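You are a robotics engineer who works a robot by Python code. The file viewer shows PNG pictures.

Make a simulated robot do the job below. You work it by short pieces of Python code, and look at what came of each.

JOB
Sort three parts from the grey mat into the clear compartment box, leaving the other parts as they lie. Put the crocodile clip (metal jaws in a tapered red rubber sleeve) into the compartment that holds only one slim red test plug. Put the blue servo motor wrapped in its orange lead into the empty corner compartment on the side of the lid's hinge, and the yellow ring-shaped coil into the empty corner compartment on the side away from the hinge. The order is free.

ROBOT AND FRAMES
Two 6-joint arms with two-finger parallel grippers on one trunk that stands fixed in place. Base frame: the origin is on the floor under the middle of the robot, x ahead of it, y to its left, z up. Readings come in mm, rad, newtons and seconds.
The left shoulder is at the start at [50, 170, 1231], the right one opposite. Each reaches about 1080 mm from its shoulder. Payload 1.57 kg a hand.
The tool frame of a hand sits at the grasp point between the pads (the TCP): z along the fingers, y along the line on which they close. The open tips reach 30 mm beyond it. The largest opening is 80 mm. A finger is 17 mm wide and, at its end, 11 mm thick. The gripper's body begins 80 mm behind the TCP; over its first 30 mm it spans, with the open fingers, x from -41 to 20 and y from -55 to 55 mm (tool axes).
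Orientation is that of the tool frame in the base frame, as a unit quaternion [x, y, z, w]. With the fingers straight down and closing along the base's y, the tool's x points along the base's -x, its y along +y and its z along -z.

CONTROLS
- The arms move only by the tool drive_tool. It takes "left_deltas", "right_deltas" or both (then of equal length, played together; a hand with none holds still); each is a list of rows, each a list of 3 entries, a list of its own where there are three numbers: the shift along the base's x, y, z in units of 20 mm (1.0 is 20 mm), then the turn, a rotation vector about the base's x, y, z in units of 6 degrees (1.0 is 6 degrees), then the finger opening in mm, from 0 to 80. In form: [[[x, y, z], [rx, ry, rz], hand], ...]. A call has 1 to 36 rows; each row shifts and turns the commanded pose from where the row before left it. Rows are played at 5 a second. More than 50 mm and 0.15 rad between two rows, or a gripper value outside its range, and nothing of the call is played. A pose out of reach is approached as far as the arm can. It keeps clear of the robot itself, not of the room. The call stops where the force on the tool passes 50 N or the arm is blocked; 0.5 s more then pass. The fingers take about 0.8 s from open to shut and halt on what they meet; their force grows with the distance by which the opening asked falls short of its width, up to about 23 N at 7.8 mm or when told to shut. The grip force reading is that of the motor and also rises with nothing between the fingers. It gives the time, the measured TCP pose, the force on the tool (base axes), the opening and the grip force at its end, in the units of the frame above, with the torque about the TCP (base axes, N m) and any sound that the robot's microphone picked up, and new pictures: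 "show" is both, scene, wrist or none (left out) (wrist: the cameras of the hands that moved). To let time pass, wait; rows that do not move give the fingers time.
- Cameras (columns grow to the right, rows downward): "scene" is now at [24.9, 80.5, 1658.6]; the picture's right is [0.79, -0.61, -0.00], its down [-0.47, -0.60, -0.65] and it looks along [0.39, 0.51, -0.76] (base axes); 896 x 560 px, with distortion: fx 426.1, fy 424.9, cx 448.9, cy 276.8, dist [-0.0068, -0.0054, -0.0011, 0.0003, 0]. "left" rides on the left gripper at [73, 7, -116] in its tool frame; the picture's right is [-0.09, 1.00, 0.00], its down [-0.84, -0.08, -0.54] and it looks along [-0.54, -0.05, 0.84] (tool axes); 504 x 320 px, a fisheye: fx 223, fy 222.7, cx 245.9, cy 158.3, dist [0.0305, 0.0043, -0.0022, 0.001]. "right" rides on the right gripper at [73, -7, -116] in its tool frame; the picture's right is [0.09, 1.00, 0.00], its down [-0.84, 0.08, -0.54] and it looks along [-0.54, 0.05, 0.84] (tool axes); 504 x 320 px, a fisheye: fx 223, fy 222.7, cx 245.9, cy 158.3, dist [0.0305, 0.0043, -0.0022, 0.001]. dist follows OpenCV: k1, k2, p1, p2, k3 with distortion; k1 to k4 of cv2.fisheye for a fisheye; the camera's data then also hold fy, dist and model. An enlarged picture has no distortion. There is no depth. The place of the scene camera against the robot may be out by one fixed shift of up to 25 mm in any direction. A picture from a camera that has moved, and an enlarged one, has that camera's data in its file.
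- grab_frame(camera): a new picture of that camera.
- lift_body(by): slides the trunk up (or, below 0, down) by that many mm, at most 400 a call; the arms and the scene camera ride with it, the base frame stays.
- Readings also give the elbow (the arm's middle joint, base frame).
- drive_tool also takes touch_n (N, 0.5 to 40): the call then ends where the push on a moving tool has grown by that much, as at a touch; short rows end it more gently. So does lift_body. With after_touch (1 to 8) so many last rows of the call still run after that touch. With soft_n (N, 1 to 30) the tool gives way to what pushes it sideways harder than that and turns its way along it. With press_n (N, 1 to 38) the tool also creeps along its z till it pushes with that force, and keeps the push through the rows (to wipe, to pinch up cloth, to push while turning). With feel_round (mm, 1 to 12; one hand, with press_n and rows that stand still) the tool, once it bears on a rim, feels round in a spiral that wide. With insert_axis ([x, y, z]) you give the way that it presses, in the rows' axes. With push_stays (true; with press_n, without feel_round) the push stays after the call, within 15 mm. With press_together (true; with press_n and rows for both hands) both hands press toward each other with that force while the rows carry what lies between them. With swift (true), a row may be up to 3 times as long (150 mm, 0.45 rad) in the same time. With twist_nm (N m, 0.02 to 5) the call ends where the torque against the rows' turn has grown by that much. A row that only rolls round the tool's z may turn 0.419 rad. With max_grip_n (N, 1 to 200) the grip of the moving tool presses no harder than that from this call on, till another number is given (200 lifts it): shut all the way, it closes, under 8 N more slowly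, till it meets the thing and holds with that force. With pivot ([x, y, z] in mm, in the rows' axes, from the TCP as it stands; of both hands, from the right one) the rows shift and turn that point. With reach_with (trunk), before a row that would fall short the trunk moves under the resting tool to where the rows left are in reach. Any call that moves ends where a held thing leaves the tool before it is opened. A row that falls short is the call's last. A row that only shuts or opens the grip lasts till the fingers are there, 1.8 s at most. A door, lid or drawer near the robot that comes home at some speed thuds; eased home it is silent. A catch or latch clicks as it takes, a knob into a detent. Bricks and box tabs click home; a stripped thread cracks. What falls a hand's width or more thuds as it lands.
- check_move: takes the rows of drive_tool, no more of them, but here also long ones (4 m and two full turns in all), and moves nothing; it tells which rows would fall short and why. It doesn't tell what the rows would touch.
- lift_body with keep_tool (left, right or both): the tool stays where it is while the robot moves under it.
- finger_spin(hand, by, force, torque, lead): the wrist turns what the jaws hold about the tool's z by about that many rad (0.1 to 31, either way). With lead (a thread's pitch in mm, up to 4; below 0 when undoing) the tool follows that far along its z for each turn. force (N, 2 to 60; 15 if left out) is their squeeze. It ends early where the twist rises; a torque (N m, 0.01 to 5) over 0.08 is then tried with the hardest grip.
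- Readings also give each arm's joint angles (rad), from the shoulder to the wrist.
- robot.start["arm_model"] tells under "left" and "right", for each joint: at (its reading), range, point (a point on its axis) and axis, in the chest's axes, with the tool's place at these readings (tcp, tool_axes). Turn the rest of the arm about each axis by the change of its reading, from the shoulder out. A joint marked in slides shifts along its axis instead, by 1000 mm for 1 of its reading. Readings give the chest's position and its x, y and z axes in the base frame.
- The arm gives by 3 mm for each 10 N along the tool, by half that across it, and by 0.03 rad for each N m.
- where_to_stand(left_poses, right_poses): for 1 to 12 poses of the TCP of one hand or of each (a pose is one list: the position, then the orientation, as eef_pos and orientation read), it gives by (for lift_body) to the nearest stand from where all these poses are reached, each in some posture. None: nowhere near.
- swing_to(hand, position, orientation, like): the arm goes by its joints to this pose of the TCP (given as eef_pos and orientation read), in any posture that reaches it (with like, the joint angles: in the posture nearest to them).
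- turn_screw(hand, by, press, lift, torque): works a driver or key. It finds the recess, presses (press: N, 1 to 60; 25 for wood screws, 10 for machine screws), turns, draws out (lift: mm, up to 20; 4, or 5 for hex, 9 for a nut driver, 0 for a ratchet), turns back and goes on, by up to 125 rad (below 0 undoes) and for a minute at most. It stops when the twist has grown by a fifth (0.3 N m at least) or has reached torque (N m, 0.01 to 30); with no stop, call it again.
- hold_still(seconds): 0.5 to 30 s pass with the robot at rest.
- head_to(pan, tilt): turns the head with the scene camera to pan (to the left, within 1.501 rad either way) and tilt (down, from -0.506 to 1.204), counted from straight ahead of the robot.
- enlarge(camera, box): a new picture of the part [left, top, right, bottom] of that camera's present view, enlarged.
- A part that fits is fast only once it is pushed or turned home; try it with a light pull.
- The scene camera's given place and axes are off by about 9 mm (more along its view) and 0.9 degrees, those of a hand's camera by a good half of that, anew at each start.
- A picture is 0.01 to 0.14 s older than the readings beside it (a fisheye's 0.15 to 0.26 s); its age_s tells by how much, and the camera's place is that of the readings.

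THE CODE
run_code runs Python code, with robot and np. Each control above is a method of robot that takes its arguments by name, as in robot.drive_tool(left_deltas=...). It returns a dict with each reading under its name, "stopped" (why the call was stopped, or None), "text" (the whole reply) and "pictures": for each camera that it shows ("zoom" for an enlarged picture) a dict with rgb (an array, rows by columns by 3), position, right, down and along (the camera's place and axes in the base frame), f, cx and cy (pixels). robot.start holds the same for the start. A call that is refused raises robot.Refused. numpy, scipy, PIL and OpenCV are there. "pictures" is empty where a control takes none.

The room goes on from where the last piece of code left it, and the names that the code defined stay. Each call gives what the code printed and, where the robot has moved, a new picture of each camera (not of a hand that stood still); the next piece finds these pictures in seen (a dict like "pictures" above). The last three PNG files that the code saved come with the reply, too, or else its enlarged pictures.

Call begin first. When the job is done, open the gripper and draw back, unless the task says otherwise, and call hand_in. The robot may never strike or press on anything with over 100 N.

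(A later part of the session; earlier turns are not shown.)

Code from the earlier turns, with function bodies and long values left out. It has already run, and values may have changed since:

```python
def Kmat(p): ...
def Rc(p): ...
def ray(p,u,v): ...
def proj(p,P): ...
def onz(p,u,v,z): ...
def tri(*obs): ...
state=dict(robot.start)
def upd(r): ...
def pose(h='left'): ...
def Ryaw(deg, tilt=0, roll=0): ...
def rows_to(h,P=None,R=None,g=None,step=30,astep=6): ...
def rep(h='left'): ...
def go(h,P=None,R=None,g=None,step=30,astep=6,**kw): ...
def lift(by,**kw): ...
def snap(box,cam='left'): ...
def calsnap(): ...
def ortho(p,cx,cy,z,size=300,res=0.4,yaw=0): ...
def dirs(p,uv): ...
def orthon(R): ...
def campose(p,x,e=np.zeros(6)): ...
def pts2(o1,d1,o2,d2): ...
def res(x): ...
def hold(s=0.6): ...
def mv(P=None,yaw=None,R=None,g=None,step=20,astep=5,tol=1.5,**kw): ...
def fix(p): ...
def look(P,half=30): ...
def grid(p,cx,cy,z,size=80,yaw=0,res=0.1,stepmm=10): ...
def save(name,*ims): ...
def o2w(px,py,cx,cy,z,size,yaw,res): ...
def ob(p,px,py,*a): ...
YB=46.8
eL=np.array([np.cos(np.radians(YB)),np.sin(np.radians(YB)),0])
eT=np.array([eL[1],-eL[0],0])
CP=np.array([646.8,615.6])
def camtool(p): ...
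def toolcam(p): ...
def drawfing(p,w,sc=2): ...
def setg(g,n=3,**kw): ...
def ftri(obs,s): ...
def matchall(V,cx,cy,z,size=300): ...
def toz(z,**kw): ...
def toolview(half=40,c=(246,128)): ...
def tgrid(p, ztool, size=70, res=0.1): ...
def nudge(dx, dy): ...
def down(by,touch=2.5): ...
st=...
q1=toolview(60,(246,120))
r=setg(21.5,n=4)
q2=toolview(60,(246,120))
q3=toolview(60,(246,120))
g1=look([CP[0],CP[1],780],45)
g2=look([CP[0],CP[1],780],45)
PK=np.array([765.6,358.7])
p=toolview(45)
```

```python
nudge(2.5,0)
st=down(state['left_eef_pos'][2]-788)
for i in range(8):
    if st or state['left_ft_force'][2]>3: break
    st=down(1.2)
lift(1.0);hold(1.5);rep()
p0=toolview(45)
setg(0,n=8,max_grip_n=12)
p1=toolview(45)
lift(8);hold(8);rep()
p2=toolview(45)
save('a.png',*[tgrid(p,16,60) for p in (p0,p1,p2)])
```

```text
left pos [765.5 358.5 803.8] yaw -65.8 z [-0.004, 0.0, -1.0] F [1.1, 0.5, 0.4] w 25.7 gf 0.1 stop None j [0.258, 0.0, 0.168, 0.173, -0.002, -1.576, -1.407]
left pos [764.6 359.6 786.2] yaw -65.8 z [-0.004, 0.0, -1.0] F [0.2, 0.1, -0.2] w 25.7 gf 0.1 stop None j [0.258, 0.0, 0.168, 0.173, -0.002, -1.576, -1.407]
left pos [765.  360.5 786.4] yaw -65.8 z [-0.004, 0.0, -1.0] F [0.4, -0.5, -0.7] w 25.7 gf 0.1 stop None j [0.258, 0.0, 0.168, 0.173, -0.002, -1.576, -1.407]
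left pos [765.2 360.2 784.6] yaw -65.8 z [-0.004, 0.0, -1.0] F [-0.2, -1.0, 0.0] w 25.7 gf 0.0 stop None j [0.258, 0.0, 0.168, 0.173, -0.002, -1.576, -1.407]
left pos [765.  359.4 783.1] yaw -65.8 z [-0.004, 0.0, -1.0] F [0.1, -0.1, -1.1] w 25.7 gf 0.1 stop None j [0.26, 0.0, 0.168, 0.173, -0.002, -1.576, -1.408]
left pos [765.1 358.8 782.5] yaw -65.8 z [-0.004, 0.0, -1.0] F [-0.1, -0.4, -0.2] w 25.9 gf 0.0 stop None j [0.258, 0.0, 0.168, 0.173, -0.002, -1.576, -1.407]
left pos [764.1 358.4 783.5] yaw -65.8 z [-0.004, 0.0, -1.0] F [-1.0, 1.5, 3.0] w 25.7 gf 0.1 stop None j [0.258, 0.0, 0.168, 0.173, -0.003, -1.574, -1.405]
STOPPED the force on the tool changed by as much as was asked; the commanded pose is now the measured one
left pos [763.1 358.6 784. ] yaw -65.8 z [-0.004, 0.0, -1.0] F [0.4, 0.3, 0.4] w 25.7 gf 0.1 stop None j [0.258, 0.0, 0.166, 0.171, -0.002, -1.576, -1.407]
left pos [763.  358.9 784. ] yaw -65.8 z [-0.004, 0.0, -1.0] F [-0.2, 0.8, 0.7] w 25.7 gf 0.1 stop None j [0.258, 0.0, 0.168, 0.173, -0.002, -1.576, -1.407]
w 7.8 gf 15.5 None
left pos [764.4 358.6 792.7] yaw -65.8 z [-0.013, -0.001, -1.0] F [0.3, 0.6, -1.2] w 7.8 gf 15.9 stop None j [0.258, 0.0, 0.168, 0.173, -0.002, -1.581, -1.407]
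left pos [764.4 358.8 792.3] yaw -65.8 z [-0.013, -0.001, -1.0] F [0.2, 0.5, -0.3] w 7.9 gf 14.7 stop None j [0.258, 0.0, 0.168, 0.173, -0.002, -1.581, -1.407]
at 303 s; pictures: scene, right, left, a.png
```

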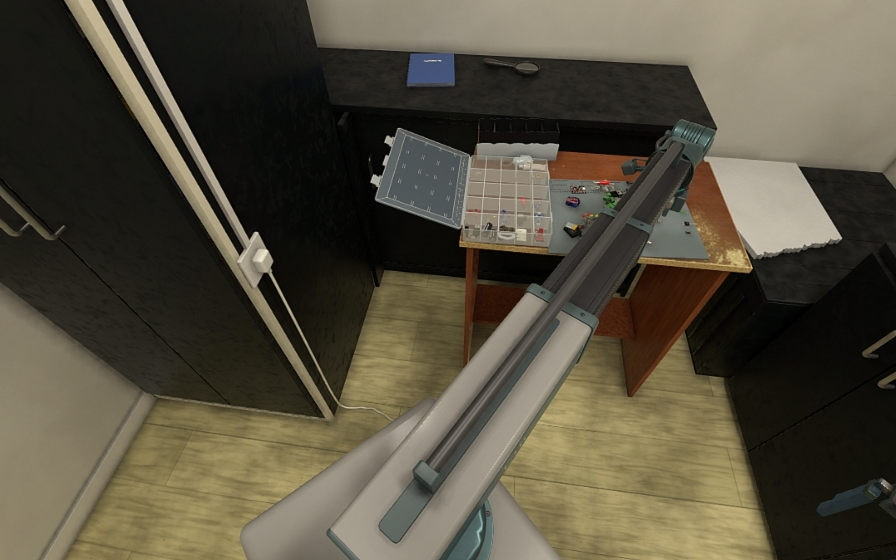

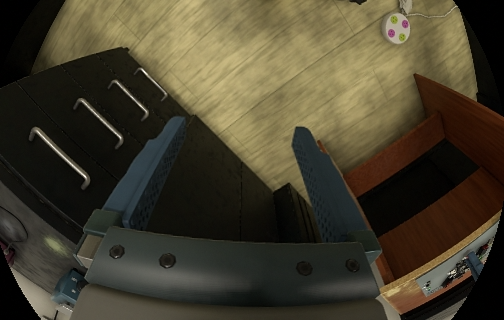

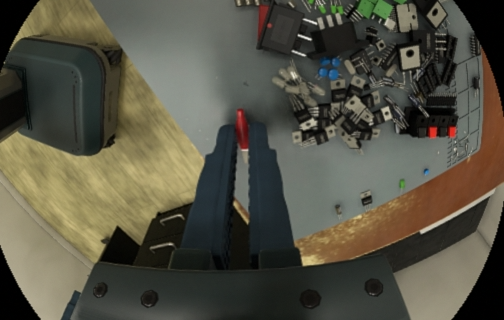

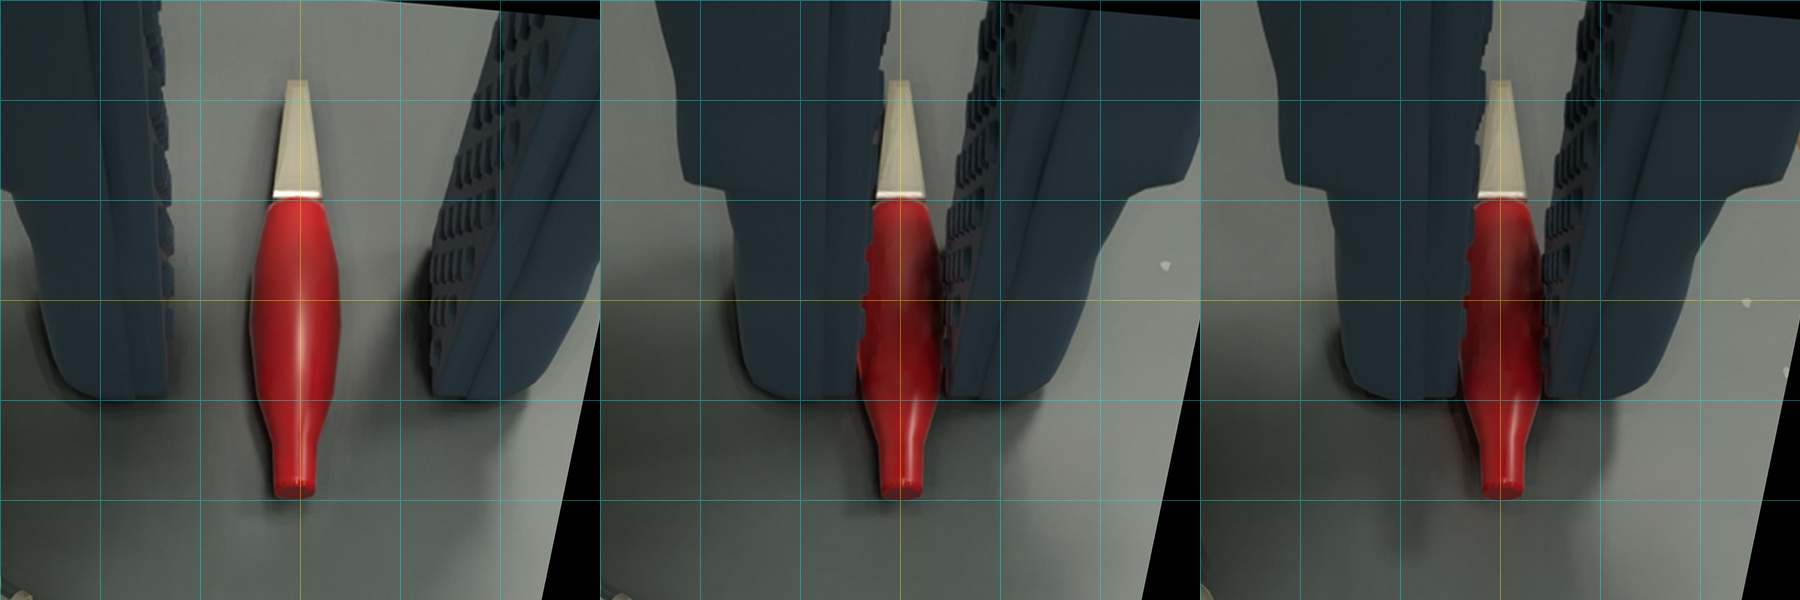

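```python
toz(815)
mv(None,YB+4)
assert state['left_width']>6
toz(838)
T=CP+eL[:2]*-2+eT[:2]*-12
mv(T,YB+4,step=12,tol=1.0)
assert state['left_width']>6
q2=toolview(55,(246,120))
save('a.png',tgrid(q2,q2['tcp'][2]-799,80,0.1),tgrid(q2,q2['tcp'][2]-766,80,0.1))
```

```text
left pos [764.8 360.  814.6] yaw -65.8 z [-0.013, -0.001, -1.0] F [-0.3, -0.8, 0.3] w 7.9 gf 14.5 stop None j [0.258, 0.0, 0.168, 0.173, -0.002, -1.581, -1.407]
left pos [764.1 358.4 814.7] yaw 50.9 z [-0.004, 0.005, -1.0] F [-0.1, -0.5, 0.7] w 7.9 gf 14.4 stop None j [0.257, 0.0, 0.166, 0.171, -0.007, -1.573, 0.632]
left pos [763.8 358.1 838.9] yaw 50.9 z [-0.005, 0.006, -1.0] F [-0.2, 0.7, 0.6] w 7.9 gf 15.1 stop None j [0.257, 0.0, 0.166, 0.171, -0.007, -1.573, 0.632]
left pos [635.2 623.4 836.4] yaw 51.1 z [-0.003, 0.001, -1.0] F [0.9, -0.7, 0.6] w 7.9 gf 14.8 stop None j [0.658, 0.0, 0.168, 0.171, -0.002, -1.573, 0.232]
at 320 s; pictures: scene, right, left, a.png
```

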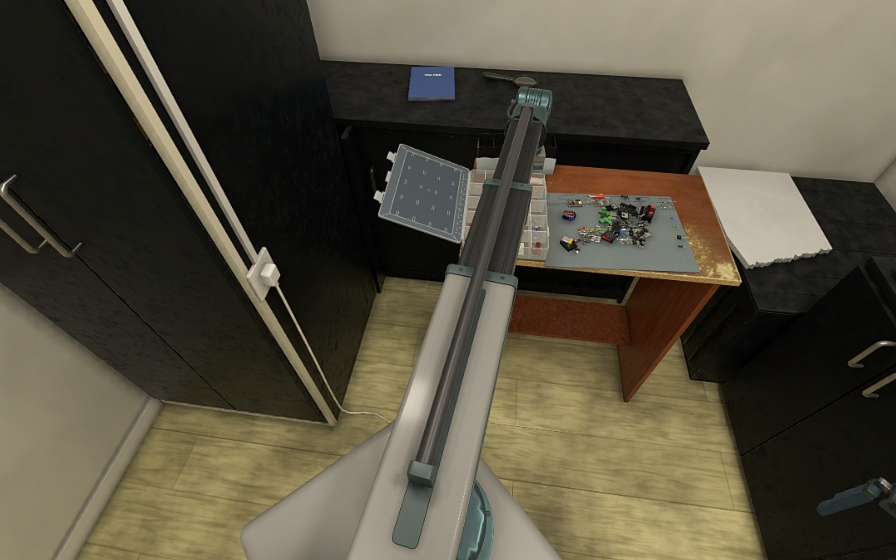

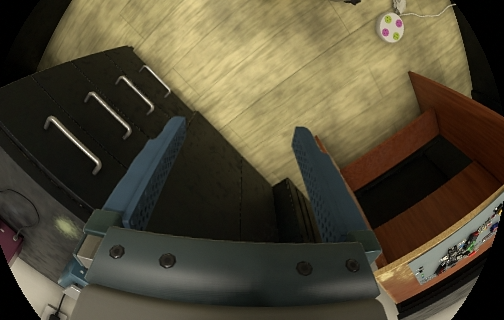

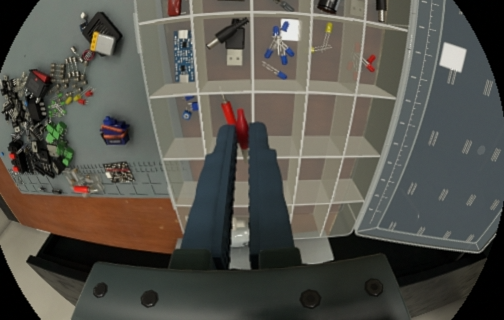

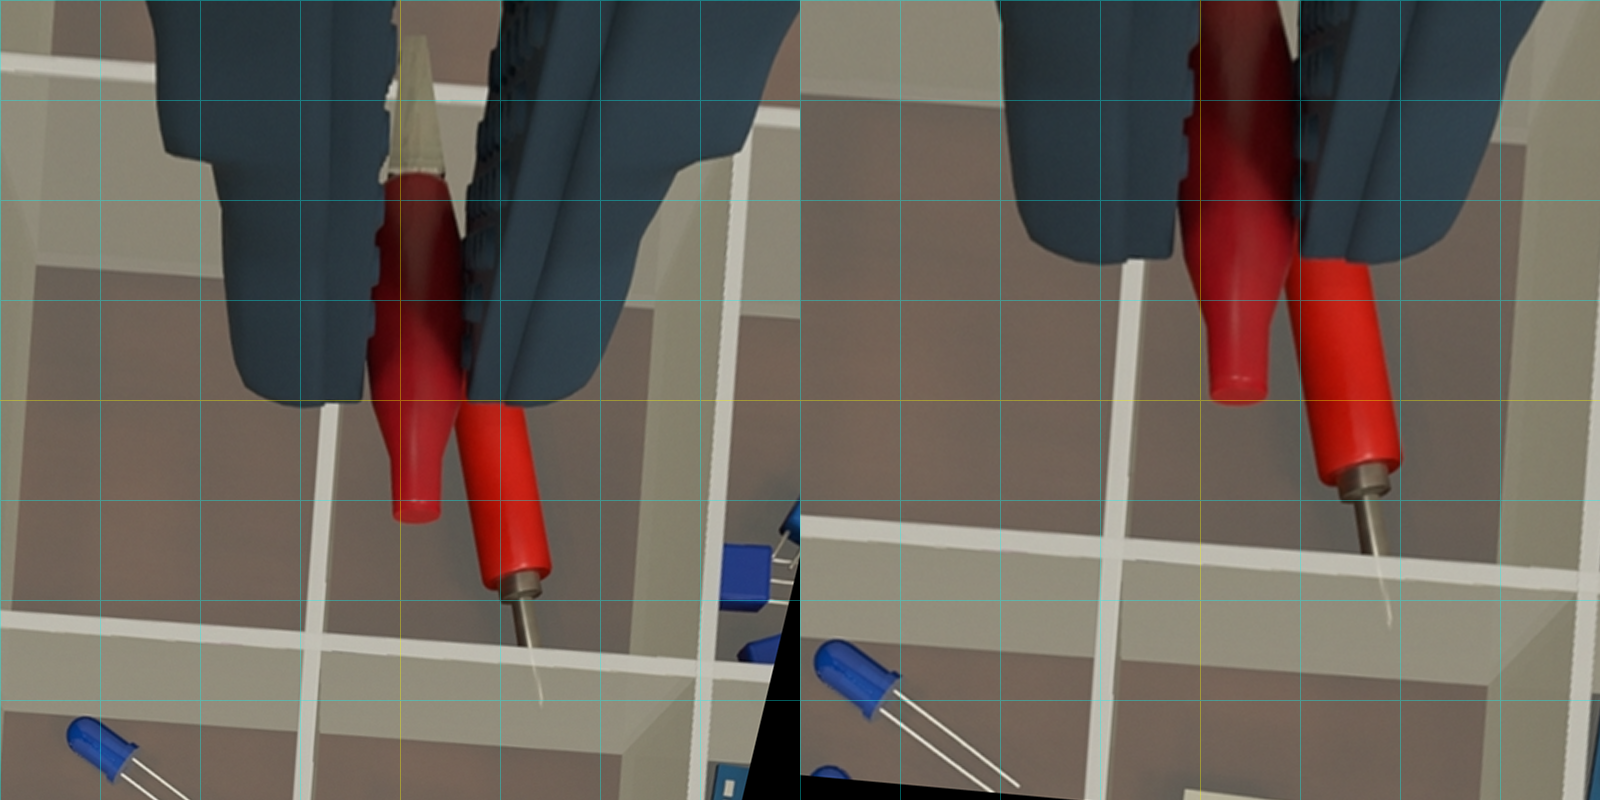

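```python
nudge(-1.0,-1.9)
st=down(state['left_eef_pos'][2]-822)
q2=toolview(55,(246,120))
save('a.png',tgrid(q2,q2['tcp'][2]-798,80,0.1),tgrid(q2,q2['tcp'][2]-766,80,0.1))
```

```text
left pos [635.4 622.6 837.2] yaw 51.1 z [-0.003, 0.001, -1.0] F [-0.1, -0.7, -0.1] w 7.9 gf 14.1 stop None j [0.656, 0.0, 0.168, 0.173, -0.002, -1.573, 0.234]
left pos [636.4 622.1 822.9] yaw 51.1 z [-0.003, 0.001, -1.0] F [-0.5, 0.3, -1.0] w 7.9 gf 14.5 stop None j [0.656, 0.0, 0.168, 0.173, -0.002, -1.573, 0.234]
at 324 s; pictures: scene, right, left, a.png
```

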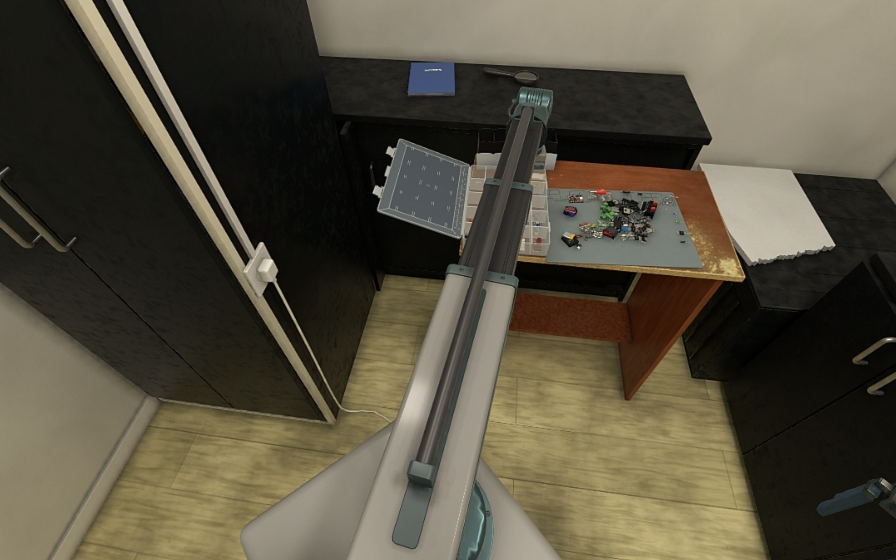

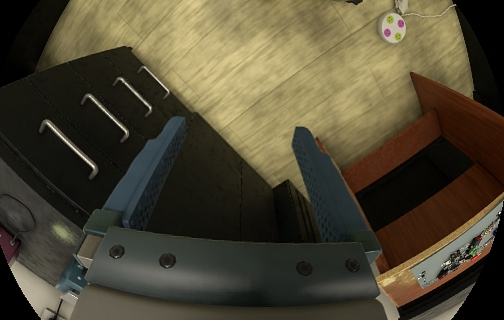

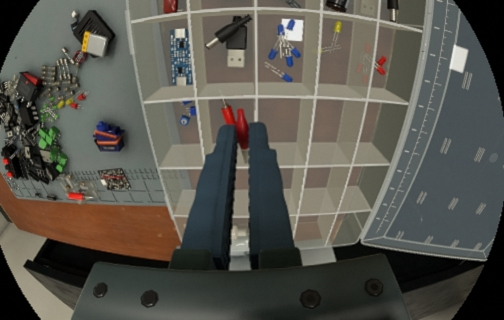

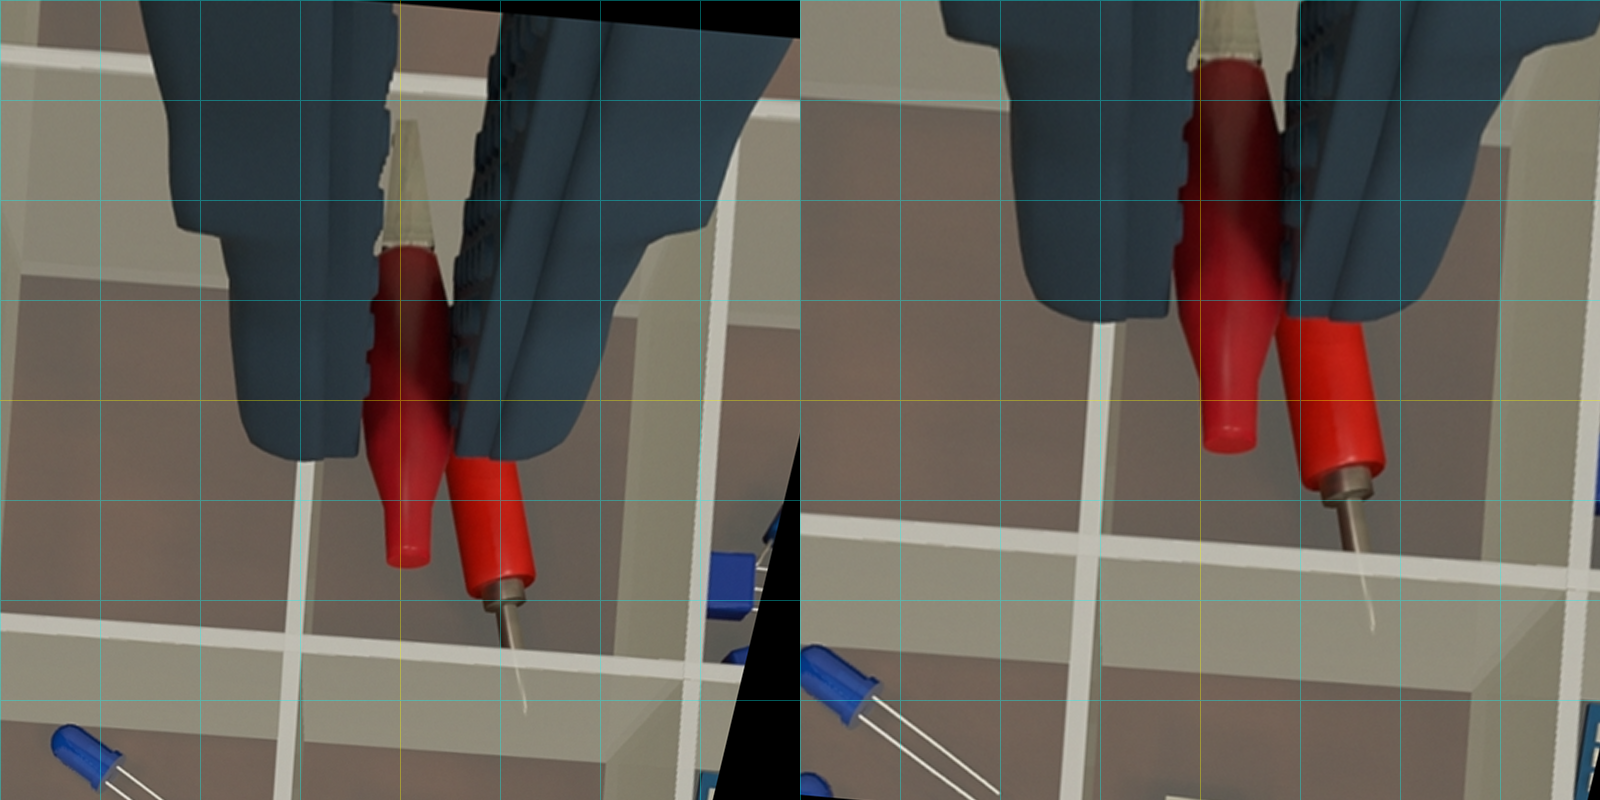

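```python
st=down(3,touch=2)
if st: lift(1);hold()
setg(0,n=4,max_grip_n=3)
r=setg(13,n=4);print([l for l in r['text'].split('\n') if 'sound' in l or 'heard' in l])
q2=toolview(55,(246,120))
toz(850)
setg(60,max_grip_n=200)
mv(CP+eL[:2]*55,YB,step=15)
g3=look([CP[0],CP[1],780],45)
save('a.png',grid(g1,*CP,766,70,YB,0.1),grid(g3,*CP,766,70,YB,0.1))
```

```text
left pos [636.4 622.  822.6] yaw 51.1 z [-0.004, 0.003, -1.0] F [-0.4, 1.7, 2.9] w 7.9 gf 15.2 stop None j [0.656, 0.0, 0.168, 0.173, -0.003, -1.571, 0.236]
STOPPED the force on the tool changed by as much as was asked; the commanded pose is now the measured one
left pos [636.  622.2 823.9] yaw 51.1 z [-0.004, 0.0, -1.0] F [0.5, 0.8, 0.2] w 7.9 gf 14.7 stop None j [0.656, 0.0, 0.168, 0.173, -0.002, -1.573, 0.236]
w 7.9 gf 15.3 None
w 12.8 gf 0.0 None
[]
left pos [636.7 622.  851.1] yaw 51.1 z [-0.006, -0.001, -1.0] F [-0.1, 0.5, -0.7] w 12.8 gf 0.1 stop None j [0.656, 0.0, 0.168, 0.173, -0.002, -1.574, 0.236]
w 59.3 gf 0.1 None
left pos [683.7 654.6 851.9] yaw 46.9 z [0.001, 0.003, -1.0] F [0.1, 0.2, 1.0] w 59.3 gf 0.1 stop None j [0.653, 0.0, 0.197, 0.201, 0.0, -1.569, 0.166]
at 336 s; pictures: scene, right, left, a.png
```

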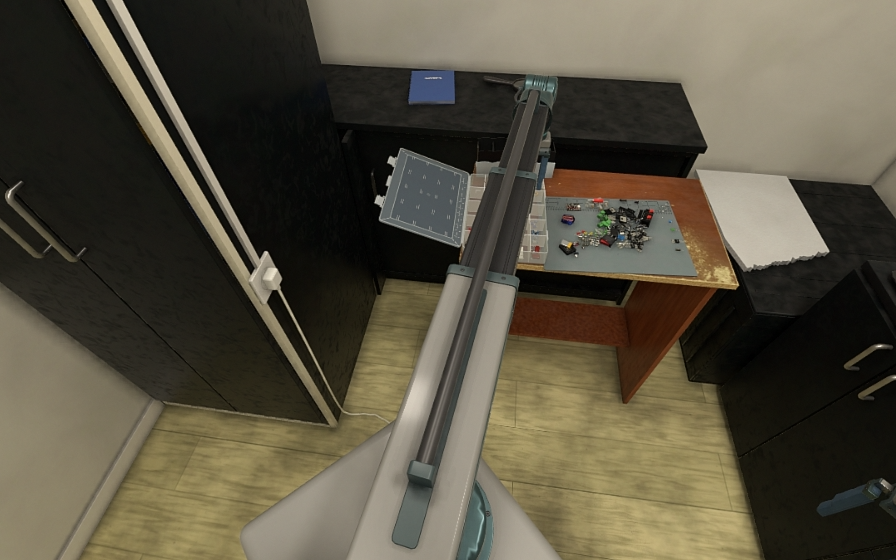

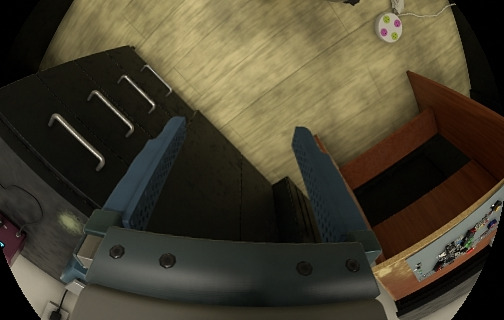

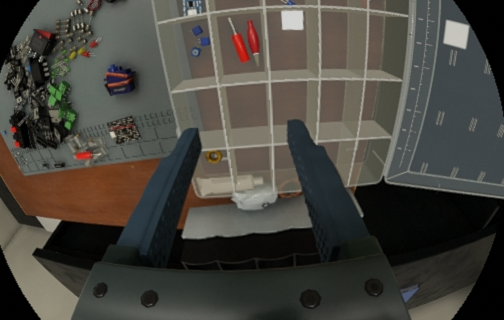

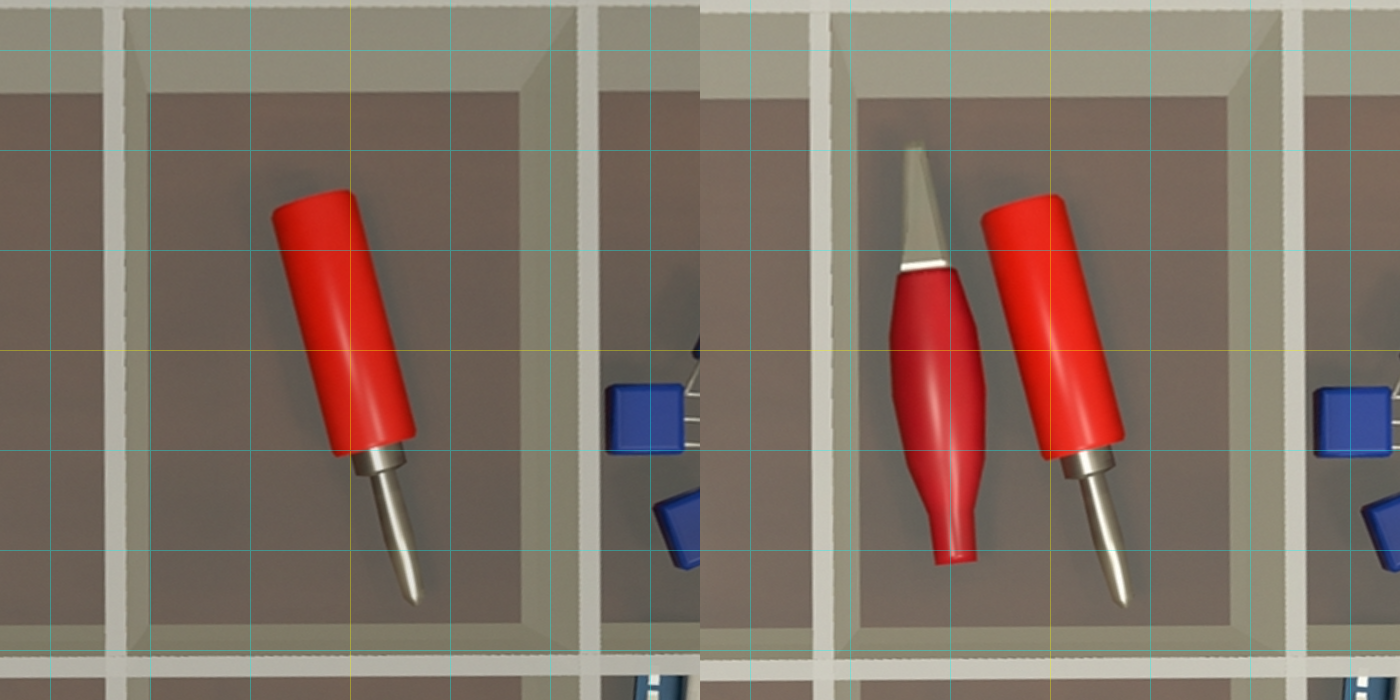

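```python
mv([740,545],135.3,g=38)
toz(812)
p=toolview(50,(246,115))
sv0=p
save('a.png',tgrid(p,state['left_eef_pos'][2]-777,80),tgrid(p,state['left_eef_pos'][2]-771,80))
```

```text
left pos [740.1 545.7 849.8] yaw 134.8 z [-0.0, 0.004, -1.0] F [0.6, 0.1, 0.0] w 38.2 gf 0.1 stop None j [0.497, 0.0, 0.19, 0.194, -0.003, -1.567, 1.855]
left pos [739.7 545.1 811.7] yaw 134.8 z [-0.0, 0.004, -1.0] F [0.5, -0.1, -0.1] w 38.2 gf 0.1 stop None j [0.497, 0.0, 0.19, 0.194, -0.003, -1.567, 1.855]
at 343 s; pictures: scene, right, left, a.png
```

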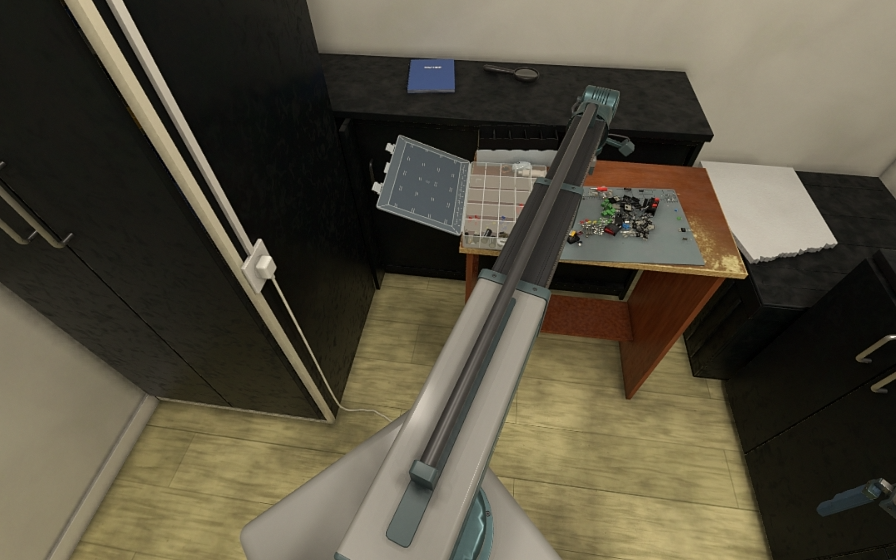

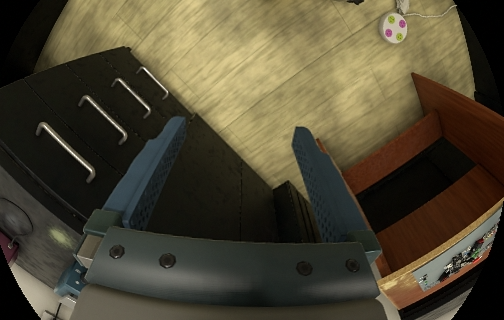

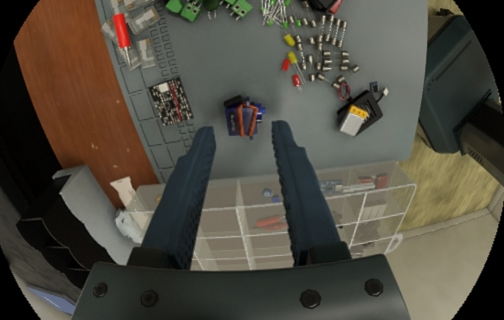

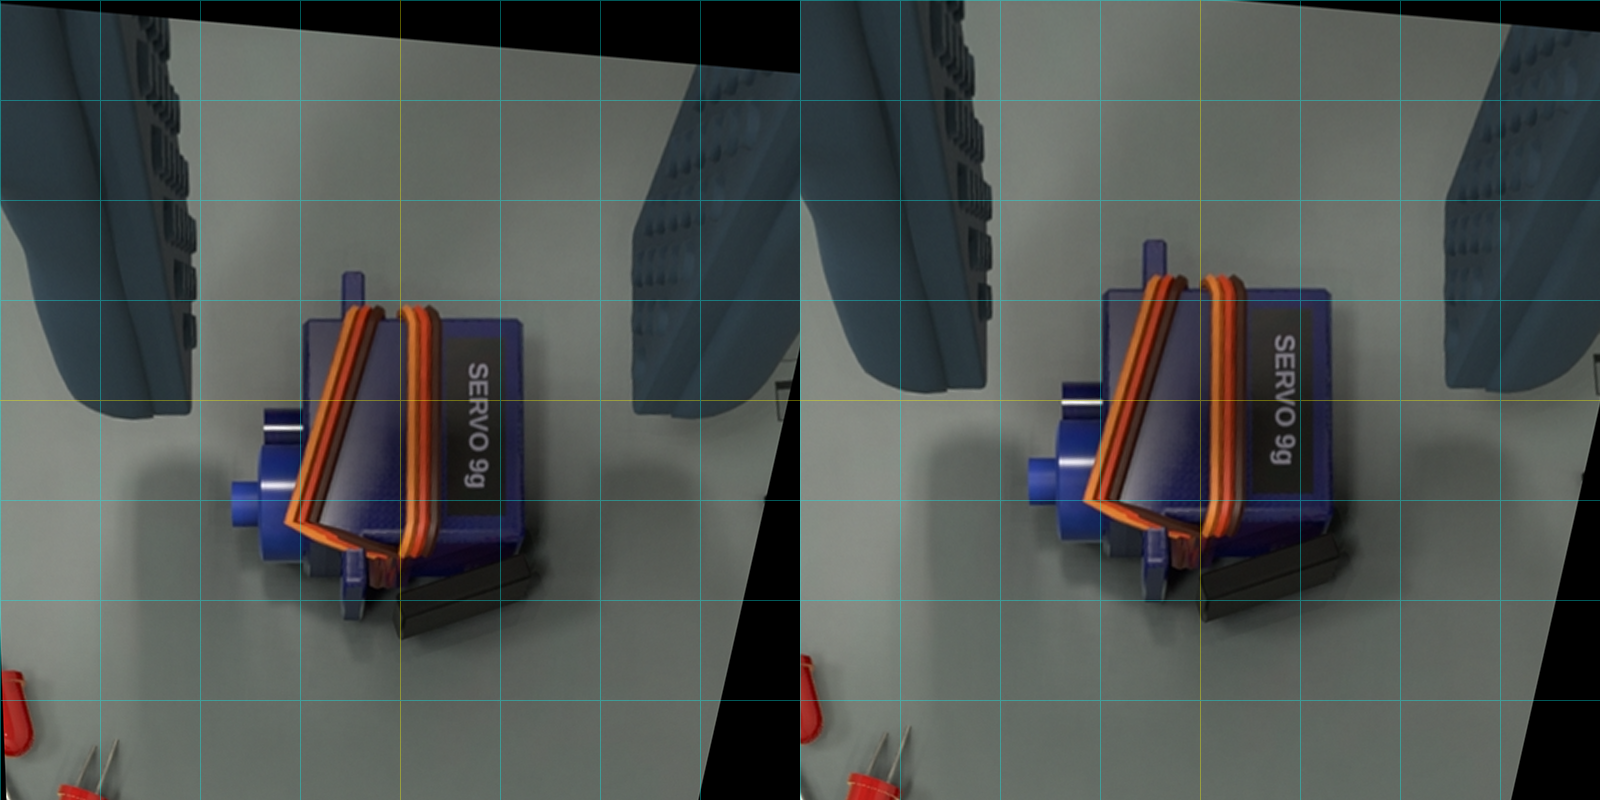

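```python
nudge(-3.8,1.2)
st=down(state['left_eef_pos'][2]-795)
p0=toolview(45)
if not st: st=down(state['left_eef_pos'][2]-785.5)
p1=toolview(45)
save('a.png',tgrid(p0,p0['tcp'][2]-771,70),tgrid(p1,p1['tcp'][2]-771,70))
```

```text
left pos [736.8 547.1 813.2] yaw 134.8 z [-0.0, 0.004, -1.0] F [-0.2, -0.6, -0.1] w 38.2 gf 0.0 stop None j [0.501, 0.0, 0.188, 0.194, -0.003, -1.567, 1.852]
left pos [736.8 547.6 794.7] yaw 134.8 z [-0.0, 0.004, -1.0] F [0.4, -0.4, 0.5] w 38.2 gf 0.1 stop None j [0.503, 0.0, 0.188, 0.194, -0.003, -1.567, 1.852]
left pos [736.7 546.5 786.2] yaw 134.8 z [-0.0, 0.004, -1.0] F [0.1, 0.4, -0.1] w 38.2 gf 0.0 stop None j [0.501, 0.0, 0.188, 0.192, -0.003, -1.567, 1.852]
at 348 s; pictures: scene, right, left, a.png
```

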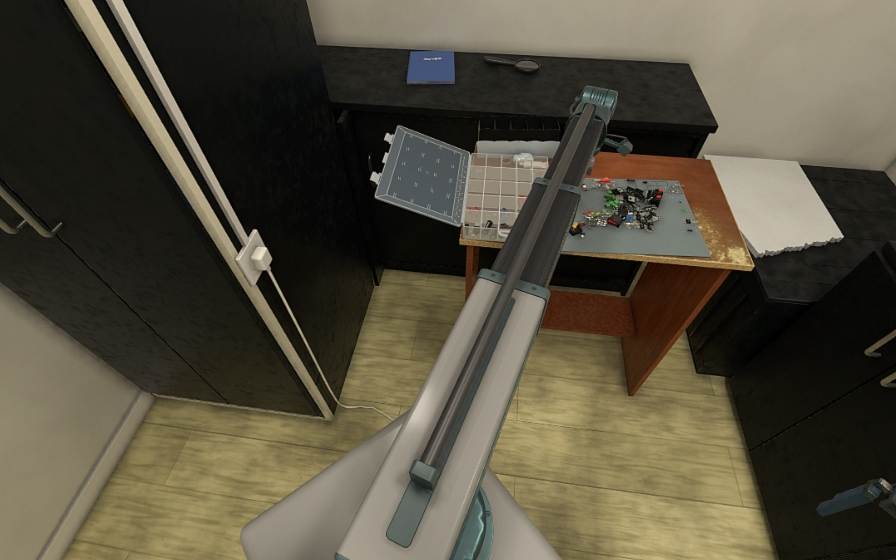

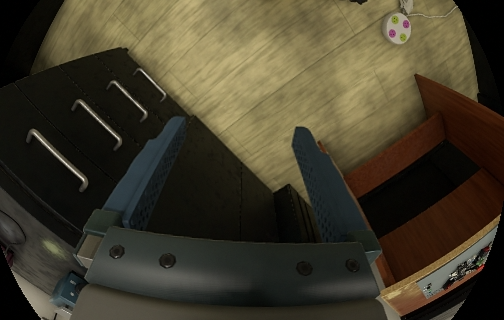

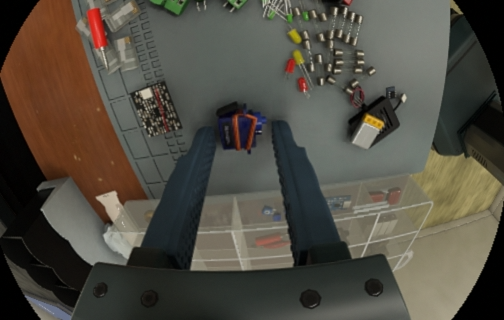

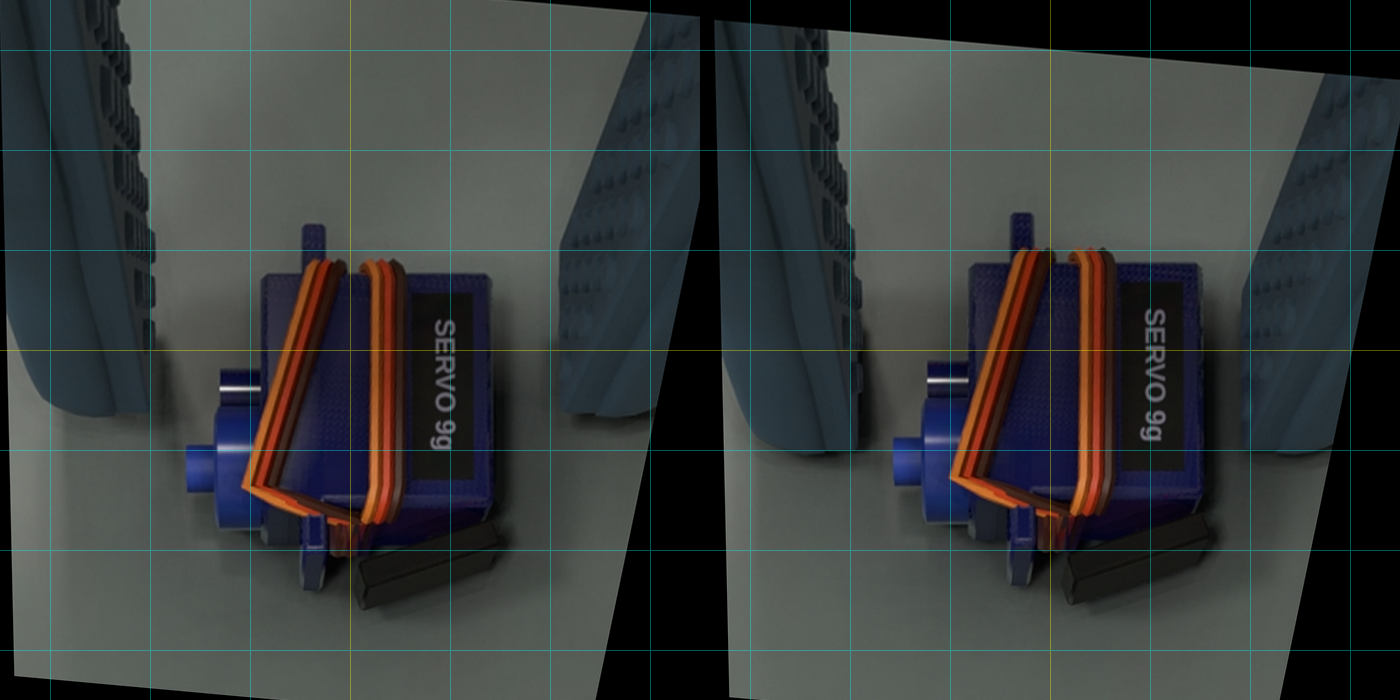

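```python
down(1.0)
setg(0,n=10,max_grip_n=9)
p1=toolview(45)
lift(8);hold(8);rep()
p2=toolview(45)
save('a.png',tgrid(p1,14,70),tgrid(p2,14,70))
```

```text
left pos [736.9 546.  783.8] yaw 134.8 z [-0.0, 0.004, -1.0] F [-0.1, 0.5, 0.2] w 38.2 gf 0.1 stop None j [0.503, 0.0, 0.188, 0.192, -0.003, -1.567, 1.852]
w 26.2 gf 8.2 None
left pos [737.9 547.7 790.6] yaw 135.4 z [0.001, -0.003, -1.0] F [-0.3, 0.1, 0.2] w 26.2 gf 7.8 stop None j [0.504, 0.0, 0.188, 0.194, 0.003, -1.569, 1.859]
left pos [736.8 547.1 791.1] yaw 135.4 z [0.001, -0.003, -1.0] F [-0.3, 0.6, -0.6] w 26.2 gf 7.3 stop None j [0.504, 0.0, 0.188, 0.192, 0.003, -1.569, 1.859]
at 362 s; pictures: scene, right, left, a.png
```

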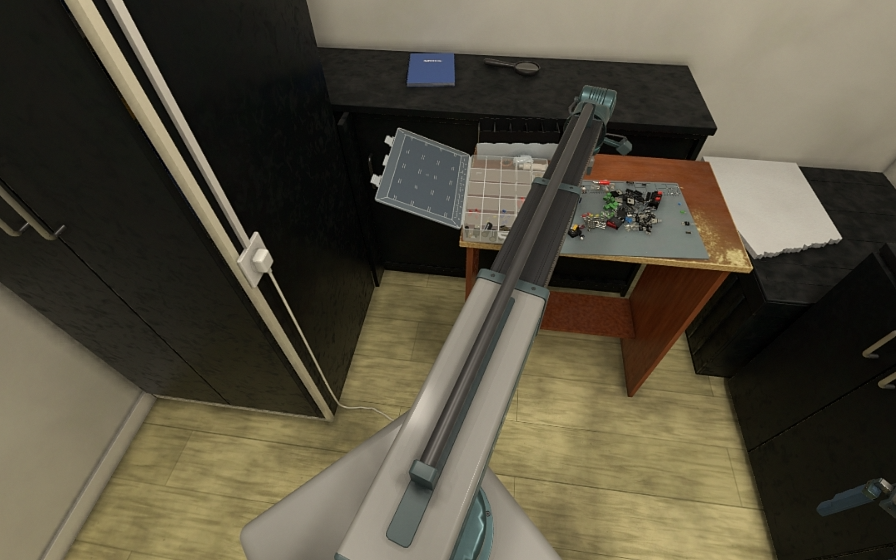

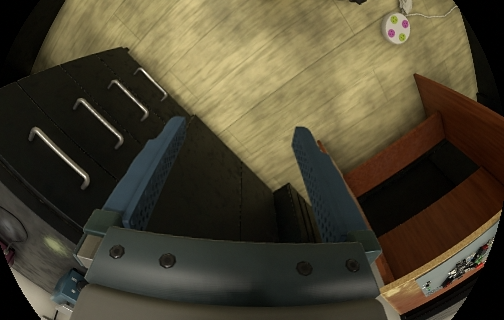

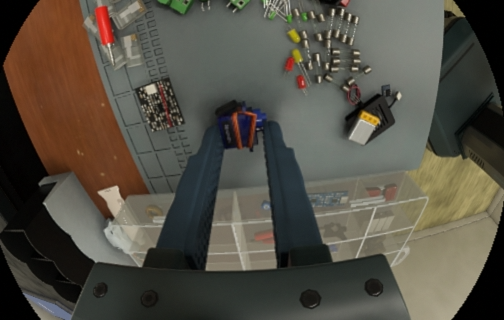

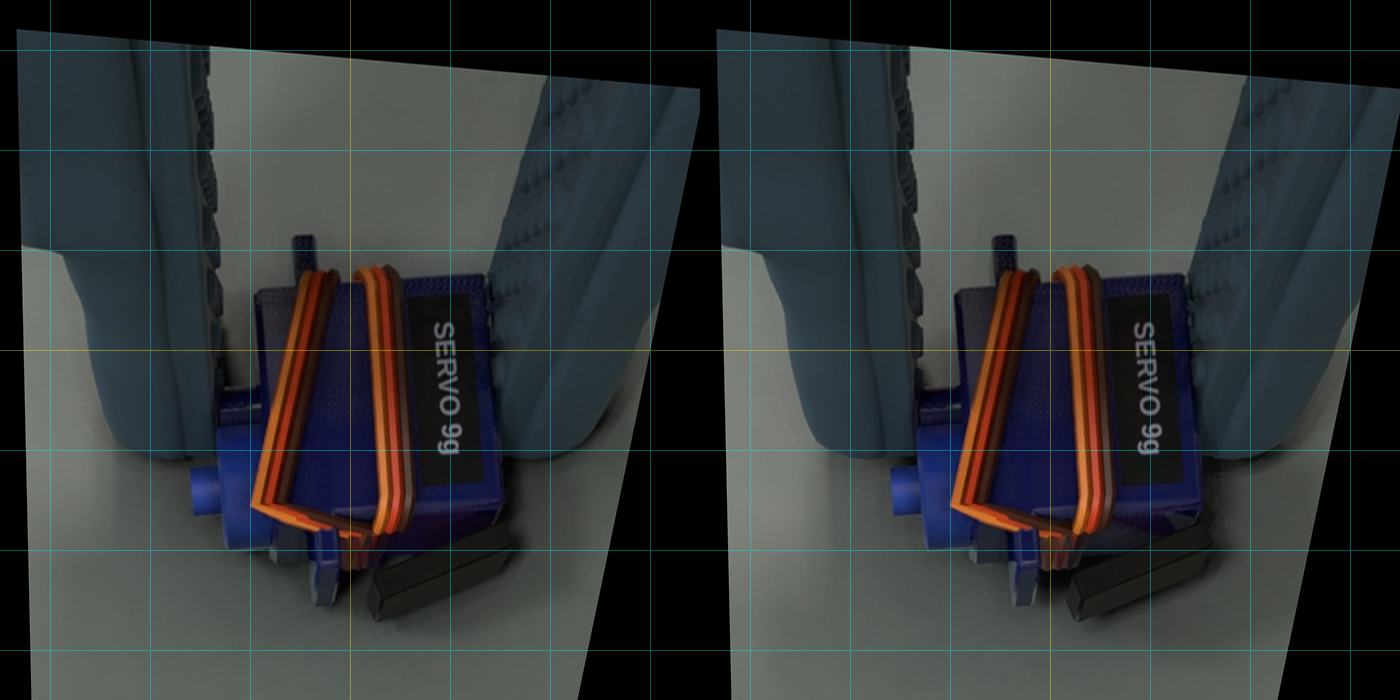

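```python
setg(0,n=5,max_grip_n=13)
p1=toolview(45)
toz(803)
mv(None,46,astep=4); assert state['left_width']>24
mv(None,-43.2,astep=4); assert state['left_width']>24
hold(5)
p2=toolview(45)
save('a.png',tgrid(p1,14,70),tgrid(p2,14,70))
```

```text
w 25.7 gf 13.1 None
left pos [736.8 547.8 803.3] yaw 135.4 z [-0.002, -0.004, -1.0] F [0.5, 1.6, 0.3] w 25.7 gf 13.5 stop None j [0.504, 0.0, 0.188, 0.194, 0.003, -1.571, 1.859]
left pos [735.9 548.  803.7] yaw 45.9 z [-0.001, -0.007, -1.0] F [0.3, -0.9, 0.0] w 25.7 gf 13.1 stop None j [0.506, 0.0, 0.19, 0.194, 0.005, -1.574, 0.295]
left pos [736.2 547.  804.3] yaw -43.1 z [-0.004, -0.009, -1.0] F [0.7, -0.2, 0.1] w 25.7 gf 13.4 stop None j [0.504, 0.0, 0.19, 0.194, 0.007, -1.576, -1.255]
at 381 s; pictures: scene, right, left, a.png
```

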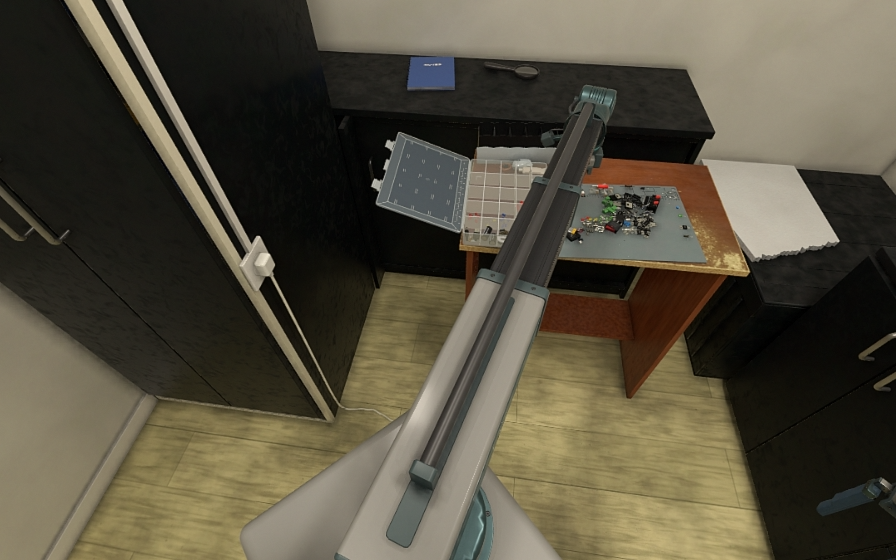

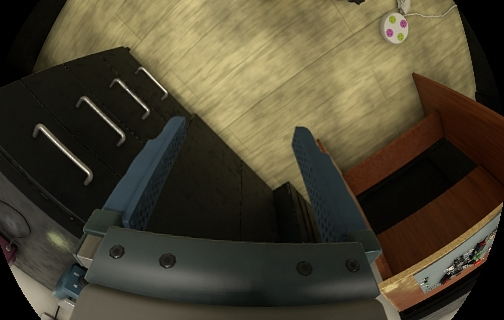

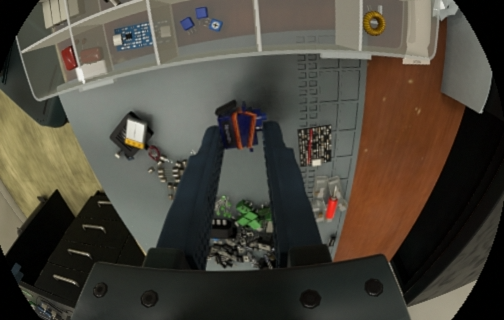

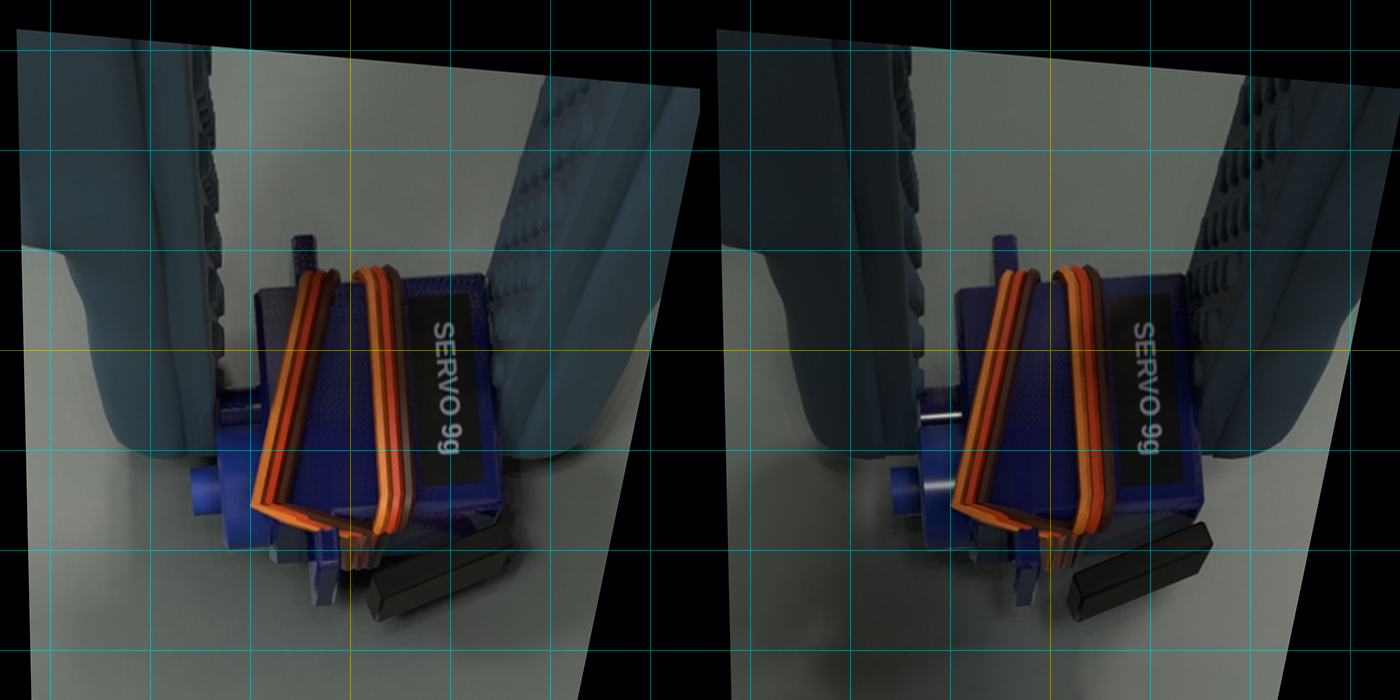

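```python
toz(842)
CS=np.array([634.5,776.4])
TS=CS+8.6*eT[:2]
W1=TS-50*eL[:2]+200*eT[:2]
mv(W1,-43.2,step=10,tol=4); assert state['left_width']>24
mv(TS-50*eL[:2],-43.2,step=10,tol=4); assert state['left_width']>24
h1=toolview(70,(266,110))
mv(TS,-43.2,step=8,tol=1.0); assert state['left_width']>24
toz(830)
q2=toolview(55,(246,115))
save('a.png',tgrid(q2,q2['tcp'][2]-799,80,0.1))
```

```text
left pos [735.6 547.3 842.2] yaw -43.4 z [0.0, -0.004, -1.0] F [-0.4, 0.0, 0.1] w 25.7 gf 13.8 stop None j [0.503, 0.0, 0.19, 0.194, 0.005, -1.574, -1.26]
left pos [753.1 597.5 841. ] yaw -43.4 z [0.0, -0.004, -1.0] F [0.2, -0.2, -0.6] w 25.7 gf 13.0 stop None j [0.548, 0.0, 0.209, 0.213, 0.005, -1.574, -1.304]
left pos [607.9 733.  841.7] yaw -43.1 z [0.001, -0.003, -1.0] F [0.5, -0.9, -0.6] w 25.7 gf 13.0 stop None j [0.791, 0.0, 0.194, 0.197, 0.003, -1.571, -1.543]
left pos [638.9 771.1 840.8] yaw -43.4 z [0.003, 0.001, -1.0] F [0.2, 0.2, 0.2] w 25.7 gf 13.5 stop None j [0.796, 0.0, 0.218, 0.222, 0.002, -1.567, -1.555]
left pos [639.4 770.6 829.6] yaw -43.4 z [0.003, 0.001, -1.0] F [0.4, -0.4, -0.3] w 25.7 gf 13.4 stop None j [0.796, 0.0, 0.218, 0.222, 0.002, -1.567, -1.555]
at 397 s; pictures: scene, right, left, a.png
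```

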